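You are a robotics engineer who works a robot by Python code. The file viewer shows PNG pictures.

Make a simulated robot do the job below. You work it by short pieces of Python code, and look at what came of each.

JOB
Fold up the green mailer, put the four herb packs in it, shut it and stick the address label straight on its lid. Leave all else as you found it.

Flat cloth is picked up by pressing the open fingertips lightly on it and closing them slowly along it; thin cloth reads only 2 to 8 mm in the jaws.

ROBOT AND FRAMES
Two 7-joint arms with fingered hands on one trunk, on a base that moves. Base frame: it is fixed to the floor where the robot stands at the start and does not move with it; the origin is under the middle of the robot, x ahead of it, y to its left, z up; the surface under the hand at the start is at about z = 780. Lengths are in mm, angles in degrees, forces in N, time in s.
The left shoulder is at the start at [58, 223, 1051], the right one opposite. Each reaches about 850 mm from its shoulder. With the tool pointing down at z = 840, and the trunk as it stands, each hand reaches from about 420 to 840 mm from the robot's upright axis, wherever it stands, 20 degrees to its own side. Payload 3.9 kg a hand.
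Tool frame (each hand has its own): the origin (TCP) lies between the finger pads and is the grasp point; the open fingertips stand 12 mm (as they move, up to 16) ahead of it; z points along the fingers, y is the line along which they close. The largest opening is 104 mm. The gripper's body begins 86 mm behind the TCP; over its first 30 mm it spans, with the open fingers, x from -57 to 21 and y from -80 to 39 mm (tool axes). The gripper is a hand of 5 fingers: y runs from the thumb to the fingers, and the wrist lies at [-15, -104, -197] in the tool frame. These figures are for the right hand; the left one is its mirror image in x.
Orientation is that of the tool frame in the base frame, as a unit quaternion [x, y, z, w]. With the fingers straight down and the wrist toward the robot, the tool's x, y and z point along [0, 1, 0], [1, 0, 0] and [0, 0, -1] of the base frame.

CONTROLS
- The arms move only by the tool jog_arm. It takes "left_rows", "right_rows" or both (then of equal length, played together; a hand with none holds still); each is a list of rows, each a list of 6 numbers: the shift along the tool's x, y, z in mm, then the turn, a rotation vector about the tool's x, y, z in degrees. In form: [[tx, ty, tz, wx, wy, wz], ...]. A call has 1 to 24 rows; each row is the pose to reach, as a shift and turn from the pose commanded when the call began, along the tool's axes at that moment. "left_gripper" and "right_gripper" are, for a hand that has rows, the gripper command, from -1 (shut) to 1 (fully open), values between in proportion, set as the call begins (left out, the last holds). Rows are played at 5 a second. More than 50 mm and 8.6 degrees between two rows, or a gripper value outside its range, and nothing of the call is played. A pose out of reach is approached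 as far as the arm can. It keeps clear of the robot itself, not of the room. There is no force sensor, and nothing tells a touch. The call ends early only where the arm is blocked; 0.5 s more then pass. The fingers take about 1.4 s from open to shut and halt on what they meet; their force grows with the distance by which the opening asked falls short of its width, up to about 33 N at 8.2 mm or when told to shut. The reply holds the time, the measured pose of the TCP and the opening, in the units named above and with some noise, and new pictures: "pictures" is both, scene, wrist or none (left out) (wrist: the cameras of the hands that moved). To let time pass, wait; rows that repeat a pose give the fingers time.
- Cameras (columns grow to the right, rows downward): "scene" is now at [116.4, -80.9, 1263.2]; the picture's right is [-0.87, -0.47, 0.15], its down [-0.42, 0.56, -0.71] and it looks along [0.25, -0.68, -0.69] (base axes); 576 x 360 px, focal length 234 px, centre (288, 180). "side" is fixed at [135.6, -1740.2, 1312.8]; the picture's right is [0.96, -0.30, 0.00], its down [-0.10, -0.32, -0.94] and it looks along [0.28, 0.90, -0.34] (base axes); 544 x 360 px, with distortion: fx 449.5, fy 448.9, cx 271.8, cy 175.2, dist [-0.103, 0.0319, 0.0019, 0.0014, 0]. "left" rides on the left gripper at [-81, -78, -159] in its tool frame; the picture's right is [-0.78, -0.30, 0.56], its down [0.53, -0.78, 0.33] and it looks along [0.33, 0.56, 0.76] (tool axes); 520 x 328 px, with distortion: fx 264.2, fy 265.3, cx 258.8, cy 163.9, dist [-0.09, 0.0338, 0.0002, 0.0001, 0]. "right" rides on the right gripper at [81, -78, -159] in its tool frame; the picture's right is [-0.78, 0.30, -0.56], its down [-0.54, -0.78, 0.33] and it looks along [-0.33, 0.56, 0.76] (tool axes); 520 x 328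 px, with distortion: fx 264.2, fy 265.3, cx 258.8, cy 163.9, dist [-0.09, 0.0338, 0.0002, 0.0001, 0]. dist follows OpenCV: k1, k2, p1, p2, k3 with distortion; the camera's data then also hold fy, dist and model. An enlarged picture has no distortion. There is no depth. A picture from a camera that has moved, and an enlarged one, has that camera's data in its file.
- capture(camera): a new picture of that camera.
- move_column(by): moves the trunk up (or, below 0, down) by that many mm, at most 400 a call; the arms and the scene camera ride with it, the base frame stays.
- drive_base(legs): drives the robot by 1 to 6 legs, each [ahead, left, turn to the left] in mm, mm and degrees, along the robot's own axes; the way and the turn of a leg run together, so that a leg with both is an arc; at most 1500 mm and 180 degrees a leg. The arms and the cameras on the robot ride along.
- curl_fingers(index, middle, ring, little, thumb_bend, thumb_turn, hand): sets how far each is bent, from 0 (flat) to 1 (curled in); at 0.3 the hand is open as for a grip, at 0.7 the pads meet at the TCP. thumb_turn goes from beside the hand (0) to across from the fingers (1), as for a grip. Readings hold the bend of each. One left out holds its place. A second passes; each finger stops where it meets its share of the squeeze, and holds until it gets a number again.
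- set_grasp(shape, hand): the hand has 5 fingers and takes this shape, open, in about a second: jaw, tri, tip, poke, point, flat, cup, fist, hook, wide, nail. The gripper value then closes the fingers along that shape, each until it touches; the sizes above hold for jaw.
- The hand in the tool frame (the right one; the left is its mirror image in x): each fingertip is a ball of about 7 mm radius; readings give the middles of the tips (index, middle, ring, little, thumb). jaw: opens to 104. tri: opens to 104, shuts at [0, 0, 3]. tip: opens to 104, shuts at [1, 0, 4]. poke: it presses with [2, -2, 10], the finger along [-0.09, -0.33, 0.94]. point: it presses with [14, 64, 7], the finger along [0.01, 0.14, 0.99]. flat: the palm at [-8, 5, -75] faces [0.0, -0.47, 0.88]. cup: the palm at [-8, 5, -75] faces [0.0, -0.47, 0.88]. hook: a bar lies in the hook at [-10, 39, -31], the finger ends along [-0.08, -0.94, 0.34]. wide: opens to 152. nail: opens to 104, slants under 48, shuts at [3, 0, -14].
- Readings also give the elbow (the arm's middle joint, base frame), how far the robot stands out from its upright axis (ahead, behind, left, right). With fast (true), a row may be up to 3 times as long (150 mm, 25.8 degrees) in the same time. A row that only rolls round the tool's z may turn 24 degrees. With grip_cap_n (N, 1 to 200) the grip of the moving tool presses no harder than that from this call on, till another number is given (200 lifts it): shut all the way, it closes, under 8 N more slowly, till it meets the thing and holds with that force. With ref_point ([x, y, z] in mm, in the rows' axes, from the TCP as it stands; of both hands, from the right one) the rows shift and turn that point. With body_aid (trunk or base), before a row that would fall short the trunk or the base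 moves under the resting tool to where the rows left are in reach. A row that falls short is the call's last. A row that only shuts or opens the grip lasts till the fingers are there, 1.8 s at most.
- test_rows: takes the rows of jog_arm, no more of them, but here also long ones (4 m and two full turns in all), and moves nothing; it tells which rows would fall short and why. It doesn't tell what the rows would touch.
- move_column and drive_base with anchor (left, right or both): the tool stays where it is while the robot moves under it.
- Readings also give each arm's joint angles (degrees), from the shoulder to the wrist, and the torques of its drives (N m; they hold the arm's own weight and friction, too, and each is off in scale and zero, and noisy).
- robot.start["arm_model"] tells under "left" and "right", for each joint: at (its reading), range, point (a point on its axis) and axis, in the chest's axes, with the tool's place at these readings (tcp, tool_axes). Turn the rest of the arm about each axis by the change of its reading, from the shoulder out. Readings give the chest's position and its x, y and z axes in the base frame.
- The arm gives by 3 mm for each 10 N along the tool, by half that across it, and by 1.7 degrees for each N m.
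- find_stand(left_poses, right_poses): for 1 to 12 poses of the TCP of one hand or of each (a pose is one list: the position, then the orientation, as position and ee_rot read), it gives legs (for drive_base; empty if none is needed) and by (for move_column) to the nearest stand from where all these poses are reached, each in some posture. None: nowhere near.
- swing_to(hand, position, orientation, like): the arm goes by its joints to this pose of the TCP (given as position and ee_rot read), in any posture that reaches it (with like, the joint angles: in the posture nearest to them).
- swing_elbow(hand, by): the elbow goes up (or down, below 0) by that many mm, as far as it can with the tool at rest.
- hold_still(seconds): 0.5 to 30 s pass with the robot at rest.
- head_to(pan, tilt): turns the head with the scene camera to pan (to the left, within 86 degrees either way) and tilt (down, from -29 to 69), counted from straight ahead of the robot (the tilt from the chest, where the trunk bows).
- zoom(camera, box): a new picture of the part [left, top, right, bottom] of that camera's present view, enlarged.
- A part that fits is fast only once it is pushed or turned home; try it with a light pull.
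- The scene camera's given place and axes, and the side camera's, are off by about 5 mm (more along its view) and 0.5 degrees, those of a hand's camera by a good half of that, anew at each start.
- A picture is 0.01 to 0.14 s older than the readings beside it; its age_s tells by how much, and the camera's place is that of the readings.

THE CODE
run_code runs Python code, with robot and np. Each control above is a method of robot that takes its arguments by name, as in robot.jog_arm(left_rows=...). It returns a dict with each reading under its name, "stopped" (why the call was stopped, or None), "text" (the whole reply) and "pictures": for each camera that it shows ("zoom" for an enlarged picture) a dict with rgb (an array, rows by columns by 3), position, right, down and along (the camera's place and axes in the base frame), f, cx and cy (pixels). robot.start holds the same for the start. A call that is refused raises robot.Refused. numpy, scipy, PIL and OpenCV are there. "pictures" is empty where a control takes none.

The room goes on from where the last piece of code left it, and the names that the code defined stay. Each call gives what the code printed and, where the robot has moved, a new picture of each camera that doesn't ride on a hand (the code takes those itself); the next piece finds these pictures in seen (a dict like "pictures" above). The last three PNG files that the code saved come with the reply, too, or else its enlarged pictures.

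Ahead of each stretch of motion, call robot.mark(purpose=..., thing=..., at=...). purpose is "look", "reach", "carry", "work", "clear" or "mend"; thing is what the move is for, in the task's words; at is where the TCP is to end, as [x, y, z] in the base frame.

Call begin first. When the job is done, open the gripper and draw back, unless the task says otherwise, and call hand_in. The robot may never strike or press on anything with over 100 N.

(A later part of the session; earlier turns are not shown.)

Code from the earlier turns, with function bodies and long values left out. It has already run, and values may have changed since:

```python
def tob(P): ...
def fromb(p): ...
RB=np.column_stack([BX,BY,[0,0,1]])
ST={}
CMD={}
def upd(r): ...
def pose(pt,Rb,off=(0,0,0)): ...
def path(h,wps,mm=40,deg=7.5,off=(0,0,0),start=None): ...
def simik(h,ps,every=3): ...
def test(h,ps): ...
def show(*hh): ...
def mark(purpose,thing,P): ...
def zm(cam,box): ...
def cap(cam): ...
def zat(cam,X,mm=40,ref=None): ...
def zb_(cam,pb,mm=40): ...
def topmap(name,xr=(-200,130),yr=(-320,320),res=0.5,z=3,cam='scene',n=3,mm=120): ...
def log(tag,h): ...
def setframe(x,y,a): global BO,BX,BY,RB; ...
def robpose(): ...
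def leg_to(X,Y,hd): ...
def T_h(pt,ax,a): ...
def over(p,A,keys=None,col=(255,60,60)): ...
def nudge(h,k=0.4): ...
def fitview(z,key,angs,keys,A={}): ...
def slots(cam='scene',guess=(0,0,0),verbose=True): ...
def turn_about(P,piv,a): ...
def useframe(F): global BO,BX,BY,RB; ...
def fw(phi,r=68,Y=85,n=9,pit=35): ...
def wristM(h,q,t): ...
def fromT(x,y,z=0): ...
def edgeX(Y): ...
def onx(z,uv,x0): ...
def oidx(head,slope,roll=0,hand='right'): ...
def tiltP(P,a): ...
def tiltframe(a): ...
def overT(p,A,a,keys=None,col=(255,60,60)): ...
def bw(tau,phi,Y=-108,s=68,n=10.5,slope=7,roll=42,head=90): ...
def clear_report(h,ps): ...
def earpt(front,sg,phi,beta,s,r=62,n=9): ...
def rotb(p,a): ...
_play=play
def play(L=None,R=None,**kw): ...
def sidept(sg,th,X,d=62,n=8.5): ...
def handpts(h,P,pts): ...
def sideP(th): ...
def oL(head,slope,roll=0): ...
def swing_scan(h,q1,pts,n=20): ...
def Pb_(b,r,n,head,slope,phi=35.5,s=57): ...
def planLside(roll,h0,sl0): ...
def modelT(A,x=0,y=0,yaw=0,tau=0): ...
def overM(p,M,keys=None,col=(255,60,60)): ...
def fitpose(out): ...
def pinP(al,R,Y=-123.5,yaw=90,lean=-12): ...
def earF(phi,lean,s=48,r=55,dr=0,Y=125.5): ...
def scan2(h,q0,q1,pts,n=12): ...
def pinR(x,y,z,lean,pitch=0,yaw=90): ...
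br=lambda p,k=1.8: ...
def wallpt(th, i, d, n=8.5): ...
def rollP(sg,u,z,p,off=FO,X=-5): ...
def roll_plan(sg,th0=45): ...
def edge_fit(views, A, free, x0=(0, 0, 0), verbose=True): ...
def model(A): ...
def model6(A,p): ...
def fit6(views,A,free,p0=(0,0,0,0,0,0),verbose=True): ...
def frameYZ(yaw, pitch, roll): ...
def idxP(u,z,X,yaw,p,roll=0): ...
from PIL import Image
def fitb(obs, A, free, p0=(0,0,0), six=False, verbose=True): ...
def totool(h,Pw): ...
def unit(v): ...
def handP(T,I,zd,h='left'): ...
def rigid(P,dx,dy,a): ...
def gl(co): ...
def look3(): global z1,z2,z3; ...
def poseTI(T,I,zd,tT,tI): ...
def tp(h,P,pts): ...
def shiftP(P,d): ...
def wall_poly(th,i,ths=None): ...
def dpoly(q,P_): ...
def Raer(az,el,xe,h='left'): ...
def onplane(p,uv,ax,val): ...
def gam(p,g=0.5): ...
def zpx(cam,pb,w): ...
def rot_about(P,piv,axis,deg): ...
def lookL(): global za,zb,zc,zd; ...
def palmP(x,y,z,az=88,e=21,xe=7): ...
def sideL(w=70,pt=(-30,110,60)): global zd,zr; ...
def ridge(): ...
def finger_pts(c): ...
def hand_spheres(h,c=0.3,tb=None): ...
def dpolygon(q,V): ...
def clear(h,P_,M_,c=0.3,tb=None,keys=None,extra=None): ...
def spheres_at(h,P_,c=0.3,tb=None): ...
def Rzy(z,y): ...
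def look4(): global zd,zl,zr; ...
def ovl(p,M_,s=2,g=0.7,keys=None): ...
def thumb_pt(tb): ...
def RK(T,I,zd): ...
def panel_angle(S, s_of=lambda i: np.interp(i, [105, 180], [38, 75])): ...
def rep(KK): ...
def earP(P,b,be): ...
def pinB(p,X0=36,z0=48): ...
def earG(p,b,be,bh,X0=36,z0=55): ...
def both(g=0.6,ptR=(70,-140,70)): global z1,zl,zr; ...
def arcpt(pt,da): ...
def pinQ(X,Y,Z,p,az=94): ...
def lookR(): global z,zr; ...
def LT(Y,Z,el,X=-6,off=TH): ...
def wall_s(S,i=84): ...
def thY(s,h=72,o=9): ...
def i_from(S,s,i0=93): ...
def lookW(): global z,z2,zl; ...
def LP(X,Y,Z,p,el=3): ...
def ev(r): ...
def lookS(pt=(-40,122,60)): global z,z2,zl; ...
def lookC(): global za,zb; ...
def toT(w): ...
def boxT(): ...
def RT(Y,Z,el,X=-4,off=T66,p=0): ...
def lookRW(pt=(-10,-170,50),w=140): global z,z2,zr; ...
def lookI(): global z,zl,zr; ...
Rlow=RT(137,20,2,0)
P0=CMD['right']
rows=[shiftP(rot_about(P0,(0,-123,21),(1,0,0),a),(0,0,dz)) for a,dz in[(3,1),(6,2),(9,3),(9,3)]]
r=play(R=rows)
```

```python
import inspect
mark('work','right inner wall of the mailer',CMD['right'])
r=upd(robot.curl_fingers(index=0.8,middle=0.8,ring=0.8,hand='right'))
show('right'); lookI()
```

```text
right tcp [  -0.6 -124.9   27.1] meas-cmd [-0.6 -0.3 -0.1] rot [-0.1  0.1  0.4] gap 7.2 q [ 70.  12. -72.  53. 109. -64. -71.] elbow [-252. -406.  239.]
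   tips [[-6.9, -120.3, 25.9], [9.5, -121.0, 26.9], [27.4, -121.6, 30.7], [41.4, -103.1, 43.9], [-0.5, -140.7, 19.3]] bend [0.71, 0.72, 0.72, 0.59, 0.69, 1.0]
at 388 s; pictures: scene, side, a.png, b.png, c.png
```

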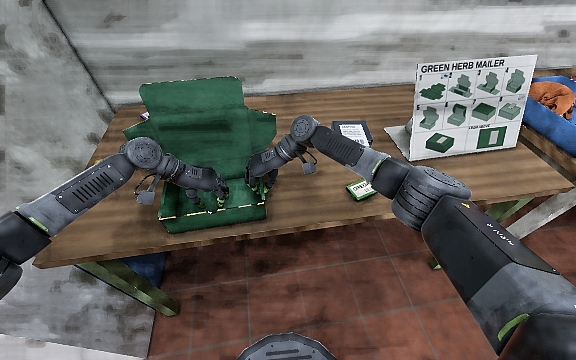

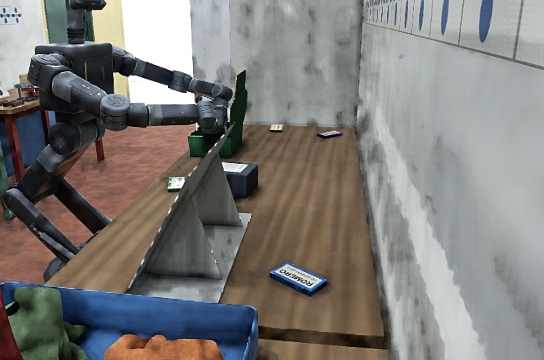

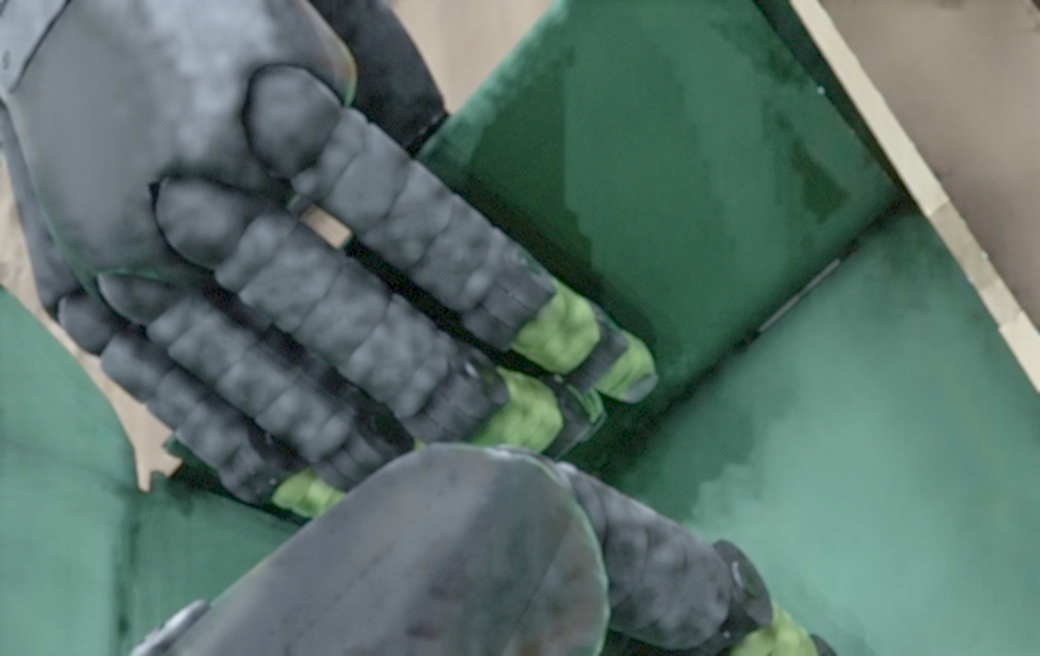

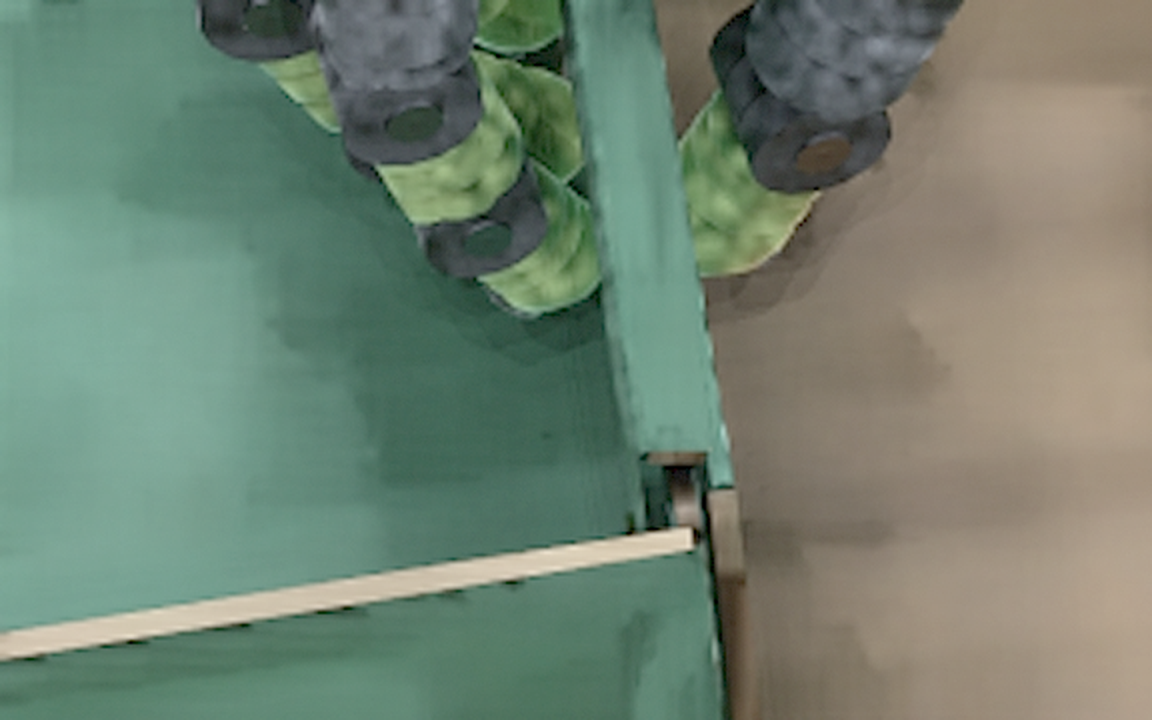

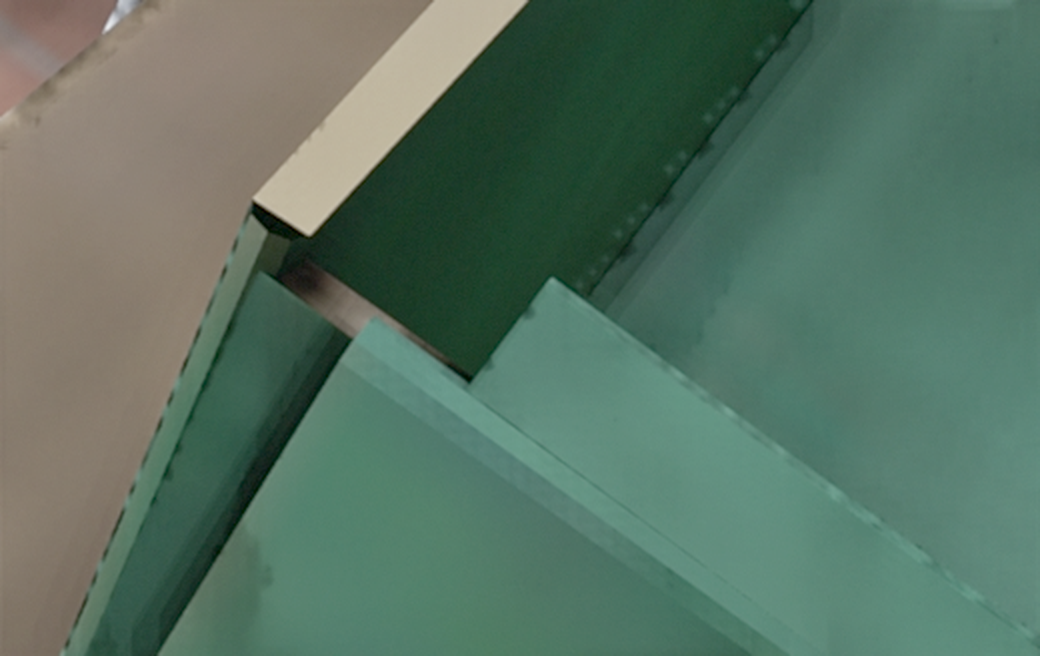

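```python
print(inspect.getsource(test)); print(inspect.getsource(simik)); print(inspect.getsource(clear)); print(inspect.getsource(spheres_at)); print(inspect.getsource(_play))
print(tob(CMD['right'][0]), (RB.T@CMD['right'][1]).round(2))
def RP(X,Y,Z,p,el=8): return pose((X,-Y,Z),Raer(90,el,-p))
ps=path('right',[RP(2,126,24,18,10),RP(5,127.5,22,36.5,8),RP(6,128,8,36.5,8)])
simik('right',ps,2)
test(R=ps)
```

```text
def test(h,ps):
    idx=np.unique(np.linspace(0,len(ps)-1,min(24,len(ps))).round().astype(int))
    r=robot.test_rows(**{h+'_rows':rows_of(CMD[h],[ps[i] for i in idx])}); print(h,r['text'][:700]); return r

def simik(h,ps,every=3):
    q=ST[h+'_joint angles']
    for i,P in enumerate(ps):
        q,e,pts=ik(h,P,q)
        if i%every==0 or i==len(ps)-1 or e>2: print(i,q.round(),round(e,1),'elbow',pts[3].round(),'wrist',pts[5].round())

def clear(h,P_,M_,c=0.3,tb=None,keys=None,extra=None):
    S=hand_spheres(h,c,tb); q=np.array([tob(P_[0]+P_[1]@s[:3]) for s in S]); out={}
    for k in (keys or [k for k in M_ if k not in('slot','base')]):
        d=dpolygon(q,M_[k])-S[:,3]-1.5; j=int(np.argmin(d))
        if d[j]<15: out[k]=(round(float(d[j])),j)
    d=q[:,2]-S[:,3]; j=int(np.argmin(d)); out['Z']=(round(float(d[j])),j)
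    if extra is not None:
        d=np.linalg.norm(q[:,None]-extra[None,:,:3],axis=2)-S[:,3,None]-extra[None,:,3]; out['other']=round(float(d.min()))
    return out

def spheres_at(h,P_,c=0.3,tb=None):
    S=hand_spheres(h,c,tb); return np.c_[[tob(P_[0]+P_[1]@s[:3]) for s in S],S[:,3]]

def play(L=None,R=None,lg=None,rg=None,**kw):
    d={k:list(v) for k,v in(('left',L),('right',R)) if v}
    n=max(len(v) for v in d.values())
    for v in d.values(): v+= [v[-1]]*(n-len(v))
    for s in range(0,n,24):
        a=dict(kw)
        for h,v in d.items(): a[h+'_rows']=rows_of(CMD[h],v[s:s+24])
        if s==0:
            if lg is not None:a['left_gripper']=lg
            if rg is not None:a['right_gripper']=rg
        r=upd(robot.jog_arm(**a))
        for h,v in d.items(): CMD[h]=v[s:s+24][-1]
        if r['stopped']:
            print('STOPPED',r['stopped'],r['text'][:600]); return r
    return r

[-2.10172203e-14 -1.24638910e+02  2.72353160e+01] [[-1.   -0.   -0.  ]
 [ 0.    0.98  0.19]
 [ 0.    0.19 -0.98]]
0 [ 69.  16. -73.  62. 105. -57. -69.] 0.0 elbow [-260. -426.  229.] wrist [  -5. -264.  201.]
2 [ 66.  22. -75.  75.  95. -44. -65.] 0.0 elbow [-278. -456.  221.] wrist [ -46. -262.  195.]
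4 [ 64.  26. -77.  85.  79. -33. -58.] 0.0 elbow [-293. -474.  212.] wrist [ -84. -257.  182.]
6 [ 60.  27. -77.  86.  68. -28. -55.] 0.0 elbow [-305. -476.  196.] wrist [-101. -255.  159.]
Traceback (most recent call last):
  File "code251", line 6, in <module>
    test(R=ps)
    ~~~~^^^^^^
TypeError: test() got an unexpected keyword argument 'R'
at 388 s; pictures: none, as the robot has not moved
```

```python
ps=path('right',[RP(2,126,23,18,10),RP(5,127,19,36.5,8)],deg=5)
mark('work','right inner wall of the mailer',ps[-1])
r=play(R=ps)
show('right','left'); lookI()
```

```text
right tcp [   3.  -124.2   23.3] meas-cmd [-2.   2.8  4.3] rot [-0.1  1.4  0.5] gap 5.9 q [ 66.  27. -82.  87.  71. -28. -50.] elbow [-292. -478.  219.]
   tips [[-0.4, -121.1, 18.9], [11.7, -121.1, 28.9], [24.9, -122.1, 41.6], [29.9, -104.6, 60.9], [3.1, -140.6, 16.2]] bend [0.72, 0.72, 0.71, 0.59, 0.69, 1.0]
left tcp [-10.   17.1  14.4] meas-cmd [ 3.9 -0.9  7.4] rot [-0.5 -0.2  0.3] gap 31.6 q [ 62.  42. -66.  80.  98. -64. -60.] elbow [-244.  303.  235.]
   tips [[-16.6, -6.8, 9.6], [0.4, -6.7, 10.9], [16.9, -7.0, 15.1], [31.4, -9.6, 28.2], [-9.3, 42.1, 12.0]] bend [0.57, 0.58, 0.58, 0.58, 0.58, 1.0]
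at 390 s; pictures: scene, side, a.png, b.png, c.png
```

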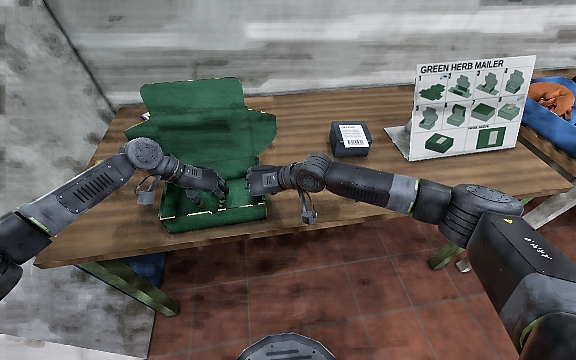

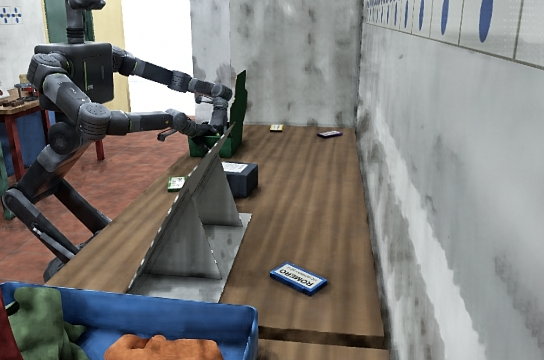

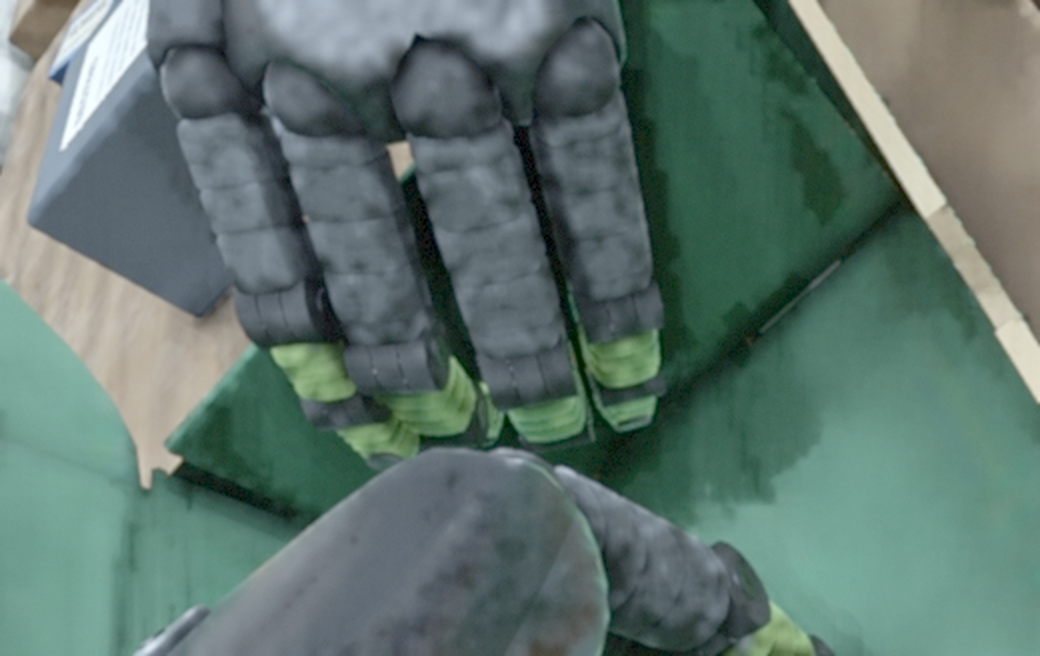

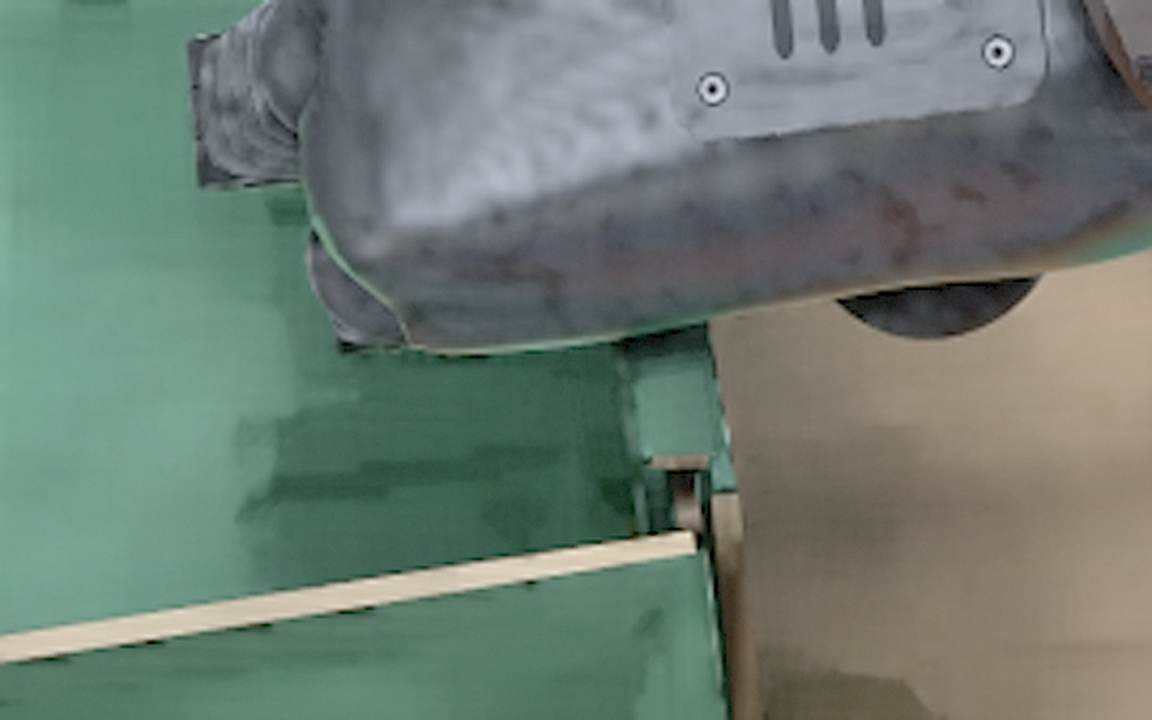

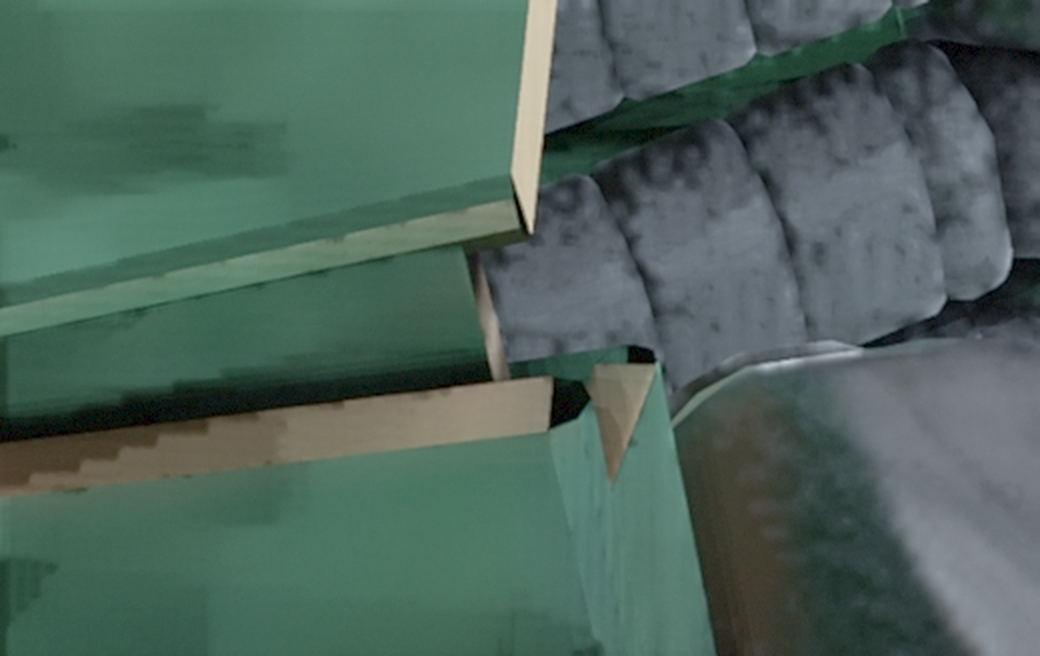

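```python
ps=path('right',[RP(6,126,8,36.5,8)],mm=4)
mark('work','right inner wall of the mailer',ps[-1])
r=play(R=ps)
show('right'); lookI()
```

```text
right tcp [   3.  -124.4   22.8] meas-cmd [-3.   1.6 14.8] rot [0.  1.7 0.3] gap 5.8 q [ 66.  26. -82.  86.  72. -28. -51.] elbow [-294. -477.  218.]
   tips [[-0.4, -121.3, 18.5], [10.6, -121.5, 29.1], [24.4, -122.3, 41.1], [30.2, -105.0, 60.4], [3.4, -140.4, 15.5]] bend [0.72, 0.72, 0.71, 0.59, 0.69, 1.0]
at 391 s; pictures: scene, side, a.png, b.png, c.png
```

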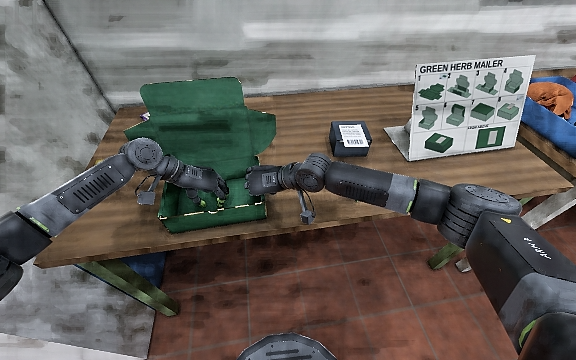

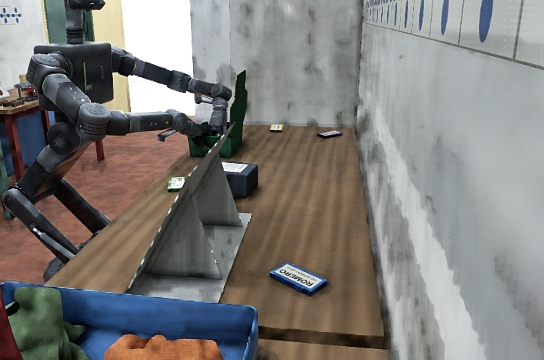

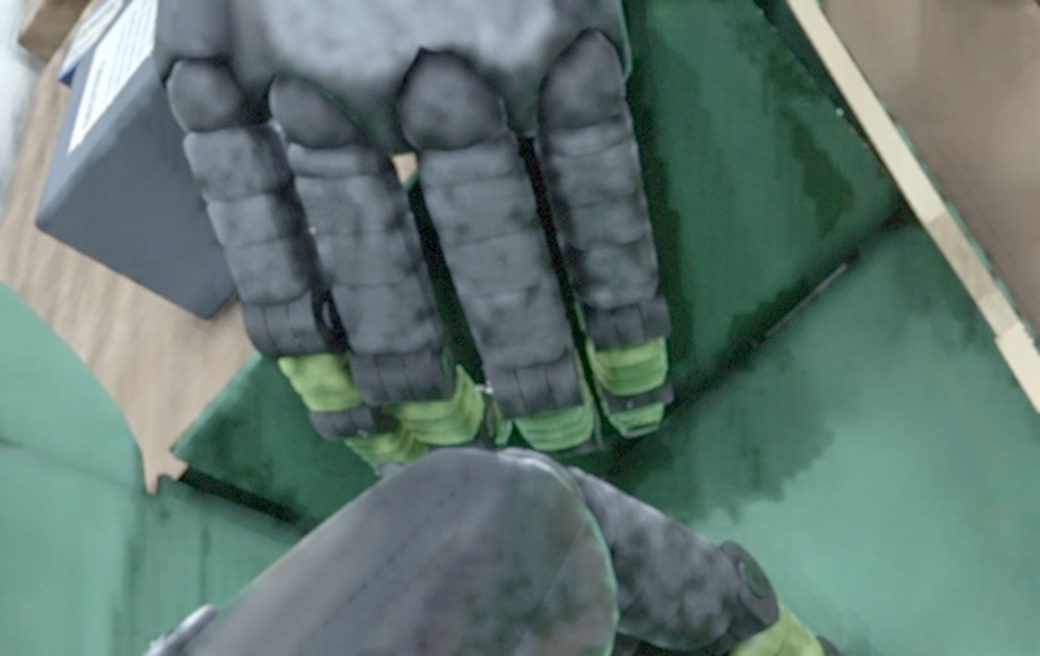

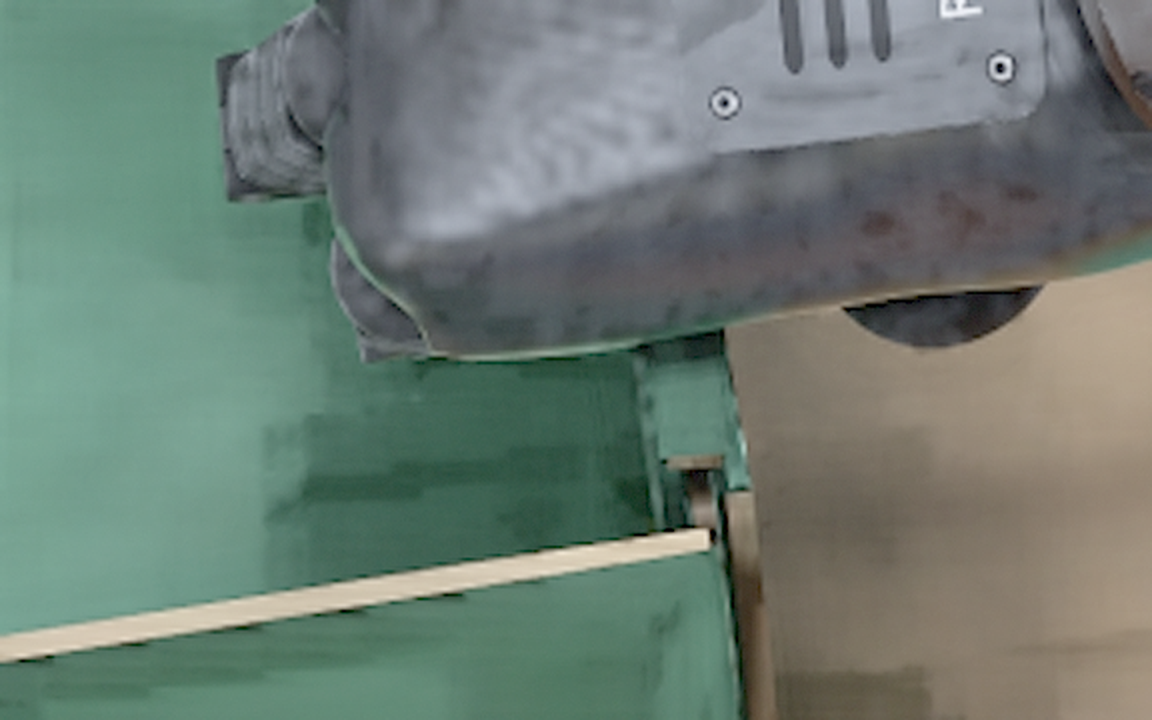

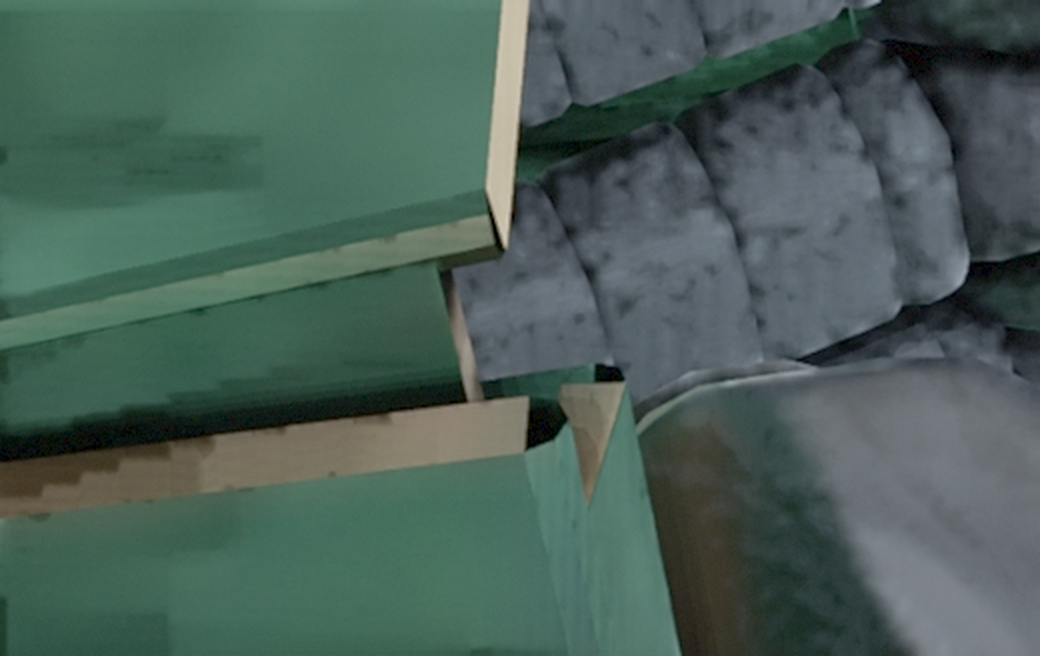

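```python
z=zpx('left',(-43,-127,4),70); Image.fromarray(gam(z,0.45)).resize((1040,656),Image.LANCZOS).save('a.png')
z2=zpx('scene',(0,125,40),110); Image.fromarray(gam(z2,0.5)).resize((1152,720),Image.LANCZOS).save('b.png')
z3=zpx('right',(-81,-128,80),50); Image.fromarray(gam(z3,0.55)).resize((1040,656),Image.LANCZOS).save('c.png')
```

```text
at 391 s; pictures: a.png, b.png, c.png
```

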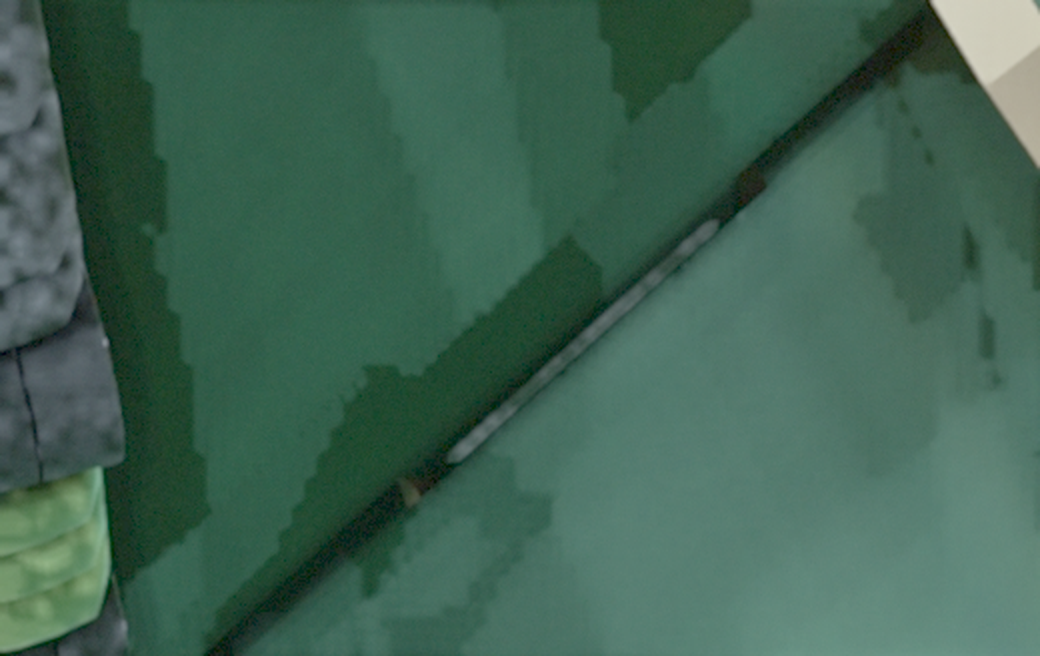

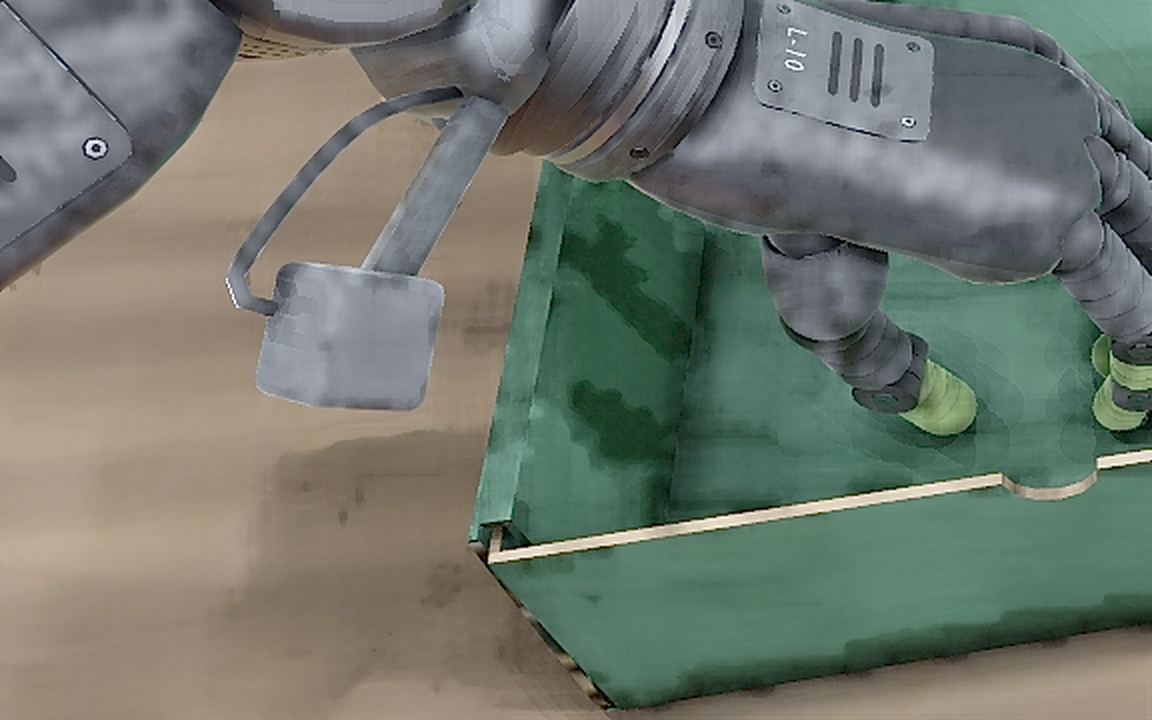

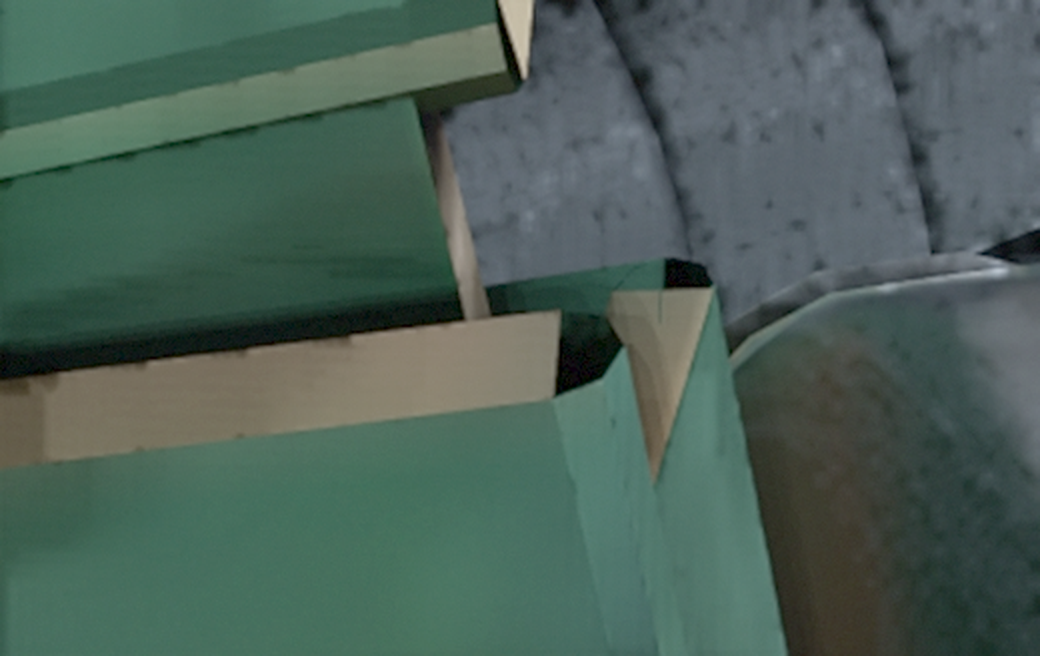

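```python
z2=zpx('scene',(-43,116,4),40); Image.fromarray(gam(z2,0.45)).resize((1152,720),Image.LANCZOS).save('b.png')
z=zpx('left',(-43,-127,4),44); Image.fromarray(gam(z,0.4)).resize((1040,656),Image.LANCZOS).save('a.png')
print(z['f'],tob(z['position']),np.linalg.norm(np.array(z['position'])-fromb((-43,-127,4))))
print(z2['f'],tob(z2['position']))
print({k:v for k,v in ST.items() if 'torq' in k})
TQ1=np.array(ST[[k for k in ST if 'torq' in k and 'right' in k][0]])
```

```text
3005.9 [-97.62792397  97.24165202 171.05764825] 284.91540221061473
3370.4 [-440.43192784 -115.2459005   566.40050248]
{'left_joint torques': [8.77, 3.44, 1.14, 0.86, -0.46, -0.87, -0.17], 'right_joint torques': [9.15, 2.98, 0.88, -1.67, -1.22, -0.7, -0.58]}
at 391 s; pictures: b.png, a.png
```

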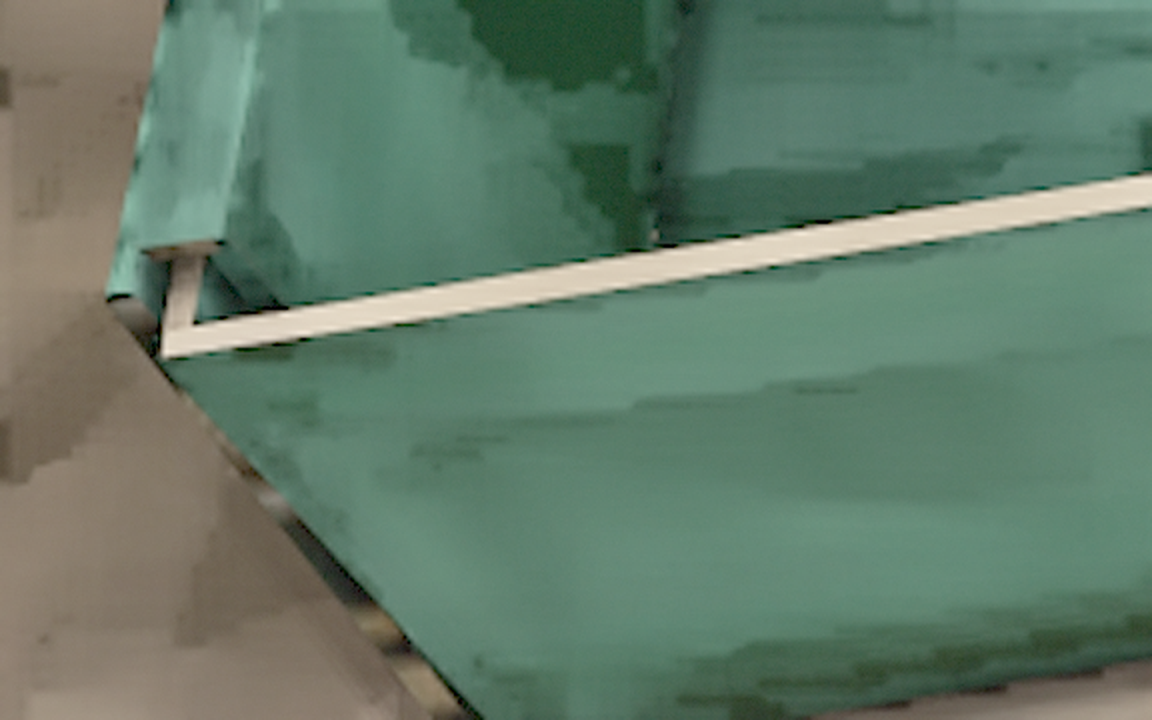

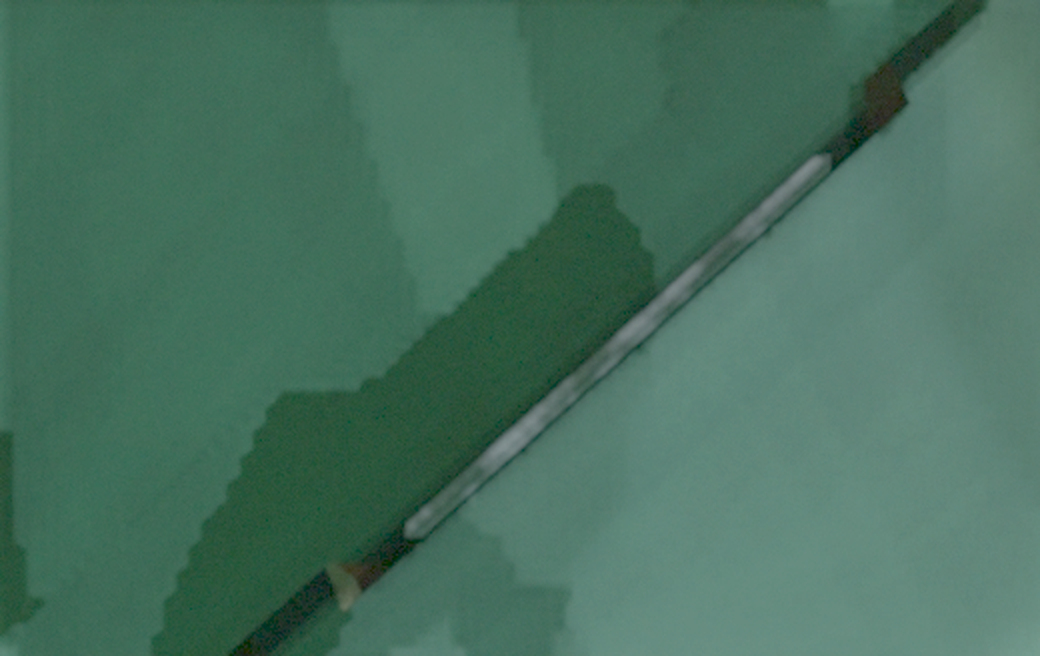

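```python
r=upd(robot.curl_fingers(index=0.6,middle=0.6,ring=0.6,little=0.5,hand='right'))
show('right')
z=zpx('left',(-43,-127,4),44); Image.fromarray(gam(z,0.4)).resize((1040,656),Image.LANCZOS).save('a.png')
z1=zpx('scene',(-55,-122,65),45); Image.fromarray(gam(z1,0.5)).resize((1152,720),Image.LANCZOS).save('b.png')
z3=zpx('right',(-81,-128,80),50); Image.fromarray(gam(z3,0.55)).resize((1040,656),Image.LANCZOS).save('c.png')
print(ST['right_joint torques'])
```

```text
right tcp [   5.2 -127.    21.7] meas-cmd [-0.8 -1.  13.7] rot [-0.2  1.1 -0.9] gap 18.4 q [ 65.  27. -82.  87.  68. -28. -48.] elbow [-293. -480.  217.]
   tips [[2.9, -108.2, 18.4], [14.1, -109.3, 27.7], [29.1, -110.3, 42.2], [34.6, -97.5, 61.6], [4.7, -141.2, 14.6]] bend [0.62, 0.62, 0.61, 0.5, 0.66, 1.0]
[8.93, 2.55, 1.79, -0.8, -1.14, -0.01, -0.66]
at 392 s; pictures: scene, side, a.png, b.png, c.png
```

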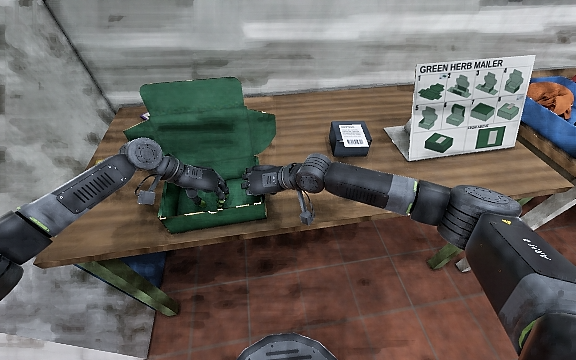

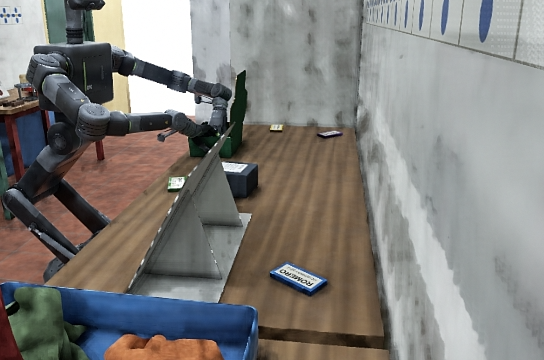

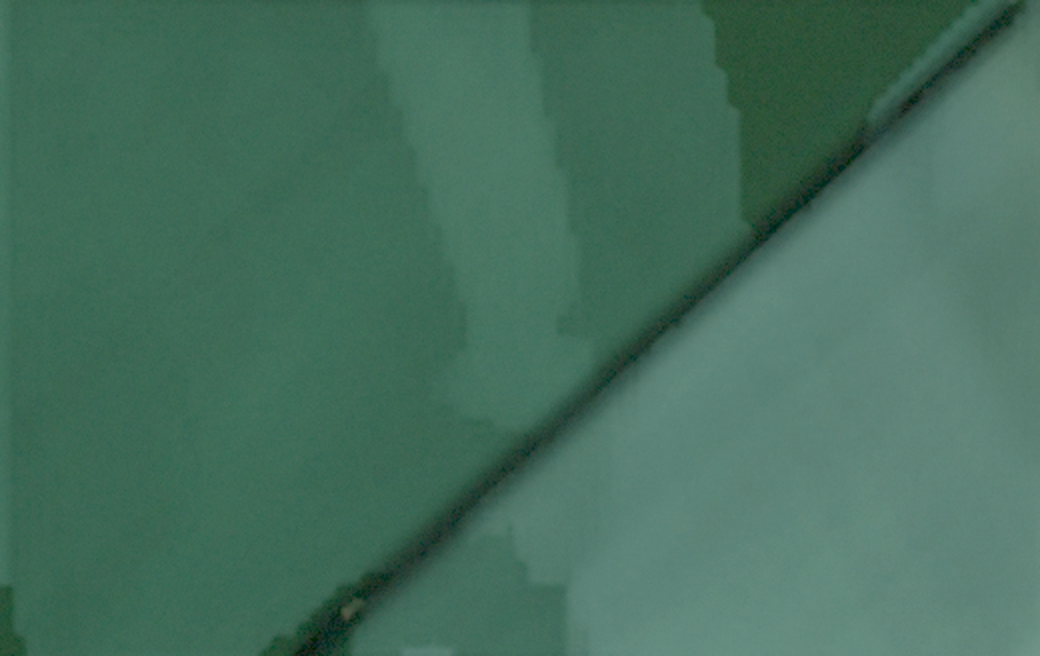

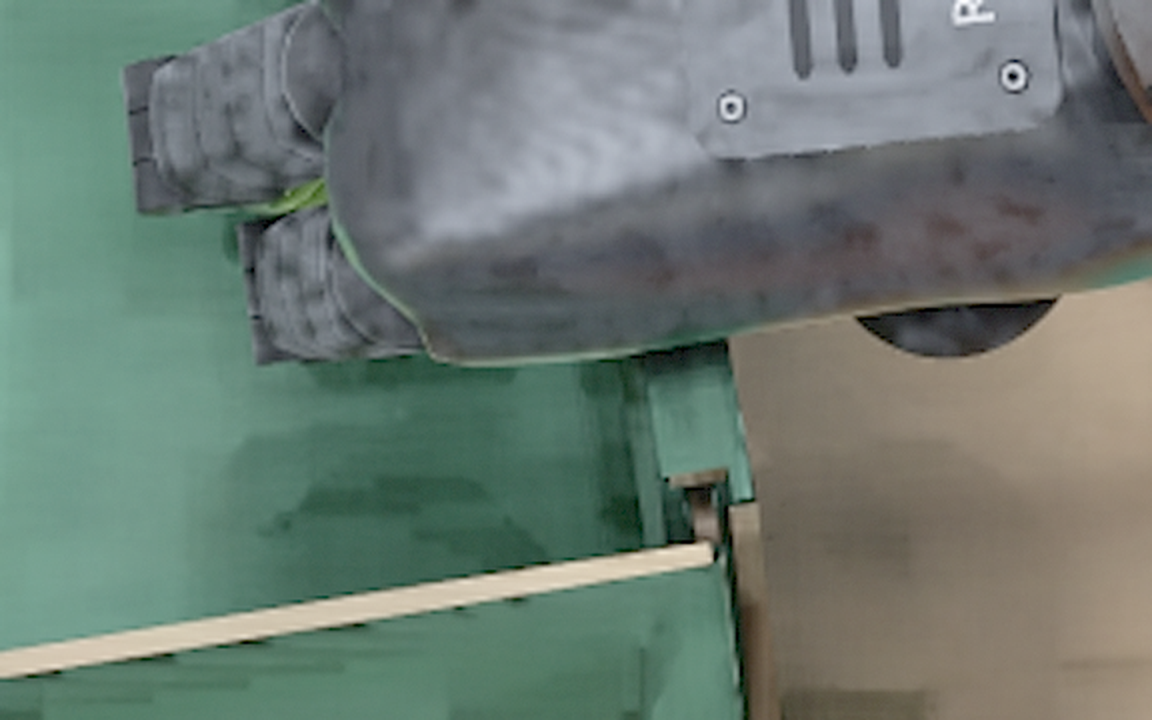

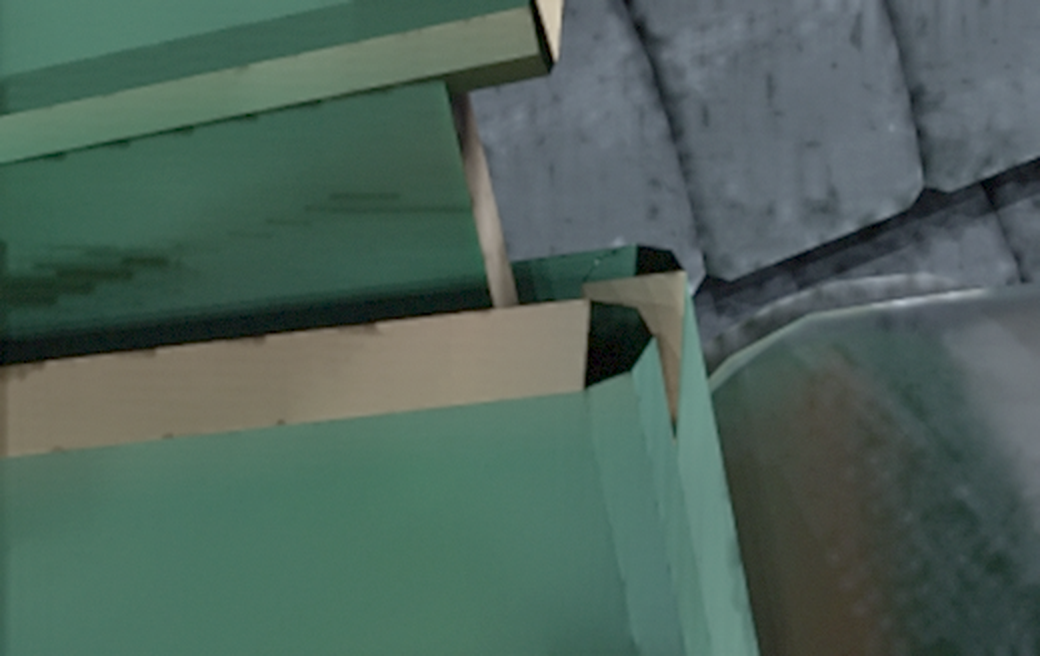

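```python
ps=path('right',[RP(5,127,26,36.5,8)],mm=10)+path('right',[RP(-15,129,115,25,4),RP(-25,190,150,12,0)],start=RP(5,127,26,36.5,8),mm=35)
simik('right',ps,2)
mark('clear','right wall of the mailer',ps[-1])
r=play(R=ps,rg=-0.35)
show('right')
z=zpx('left',(0,-120,45),230); Image.fromarray(gam(z,0.5)).resize((1040,656),Image.LANCZOS).save('a.png')
z1=zpx('scene',(0,-122,55),70); Image.fromarray(gam(z1,0.5)).resize((1152,720),Image.LANCZOS).save('b.png')
z3=cap('right'); Image.fromarray(gam(z3,0.55)).resize((1040,656),Image.LANCZOS).save('c.png')
print(r['text'])
```

```text
0 [ 65.  27. -82.  86.  70. -26. -52.] 0.0 elbow [-298. -478.  216.] wrist [-101. -253.  168.]
2 [ 69.  28. -81.  90.  74. -34. -48.] 0.0 elbow [-290. -484.  240.] wrist [ -97. -251.  216.]
4 [ 77.  27. -79.  91.  83. -47. -45.] 0.0 elbow [-274. -483.  279.] wrist [ -85. -246.  292.]
6 [ 81.  29. -77.  87.  95. -58. -50.] 0.0 elbow [-275. -493.  300.] wrist [ -63. -279.  329.]
7 [ 83.  30. -76.  84.  99. -64. -52.] 0.0 elbow [-275. -496.  309.] wrist [ -51. -294.  346.]
right tcp [ -23.9 -191.3  151.6] meas-cmd [ 1.1 -1.3  1.6] rot [ 0.   0.1 -0. ] gap 32.8 q [ 83.  30. -76.  85.  99. -64. -51.] elbow [-273. -497.  311.]
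   tips [[-29.9, -168.3, 146.8], [-11.9, -167.6, 150.2], [2.3, -166.6, 157.2], [14.8, -164.7, 172.1], [-22.2, -216.4, 148.6]] bend [0.57, 0.57, 0.57, 0.57, 0.57, 1.0]
time_s: 394.7
left_position: [451.4, 81.4, 794.9]
left_ee_rot: [0.978, -0.209, 0.019, 0.003]
left_finger_gap: 31.4
left_shape: jaw
left_bend: [0.6, 0.58, 0.58, 0.58, 0.58, 1.0]
left_fingertips: [[-6.4, 21.2, 3.5], [10.9, 23.4, 4.1], [27.6, 23.3, 0.6], [42.6, 25.6, -12.0], [-1.4, -22.1, 3.1]]
left_joint angles: [62.6, 42.4, -66.6, 80.0, 97.6, -64.1, -59.8]
left_joint torques: [8.02, 2.91, 1.61, 0.25, -0.46, -0.22, -0.17]
left_elbow: [349.9, 434.0, 1013.6]
right_position: [360.7, -106.2, 932.4]
right_ee_rot: [0.193, 0.976, -0.02, 0.102]
right_finger_gap: 32.8
right_shape: jaw
right_bend: [0.57, 0.57, 0.57, 0.57, 0.57, 1.0]
right_fingertips: [[6.8, 23.0, 3.5], [-11.5, 23.7, 3.9], [-26.8, 24.7, -0.1], [-42.1, 26.6, -12.0], [-1.1, -25.1, 3.3]]
right_joint angles: [82.8, 30.0, -75.5, 85.4, 98.7, -64.1, -50.6]
right_joint torques: [17.56, 0.66, 7.6, 1.53, 0.18, 0.77, 0.05]
right_elbow: [13.9, -294.1, 1091.5]
right joints allow a turn about the tool's z of: [200.0, -130.0]
trunk travel left (down, up): [-258.0, 134.0]
robot x, y, heading: [-84.7, 181.6, -29.3]
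stands out: [576.0, 390.0, 507.0, 444.0]
chest position: [-91.4, 186.2, 1142.6]
chest axes: [[0.8696, -0.4893, -0.066], [0.4903, 0.8715, -0.0002], [0.0576, -0.0322, 0.9978]]
head pan, tilt: [-4.9, 44.9]
at 395 s; pictures: scene, side, a.png, b.png, c.png
```

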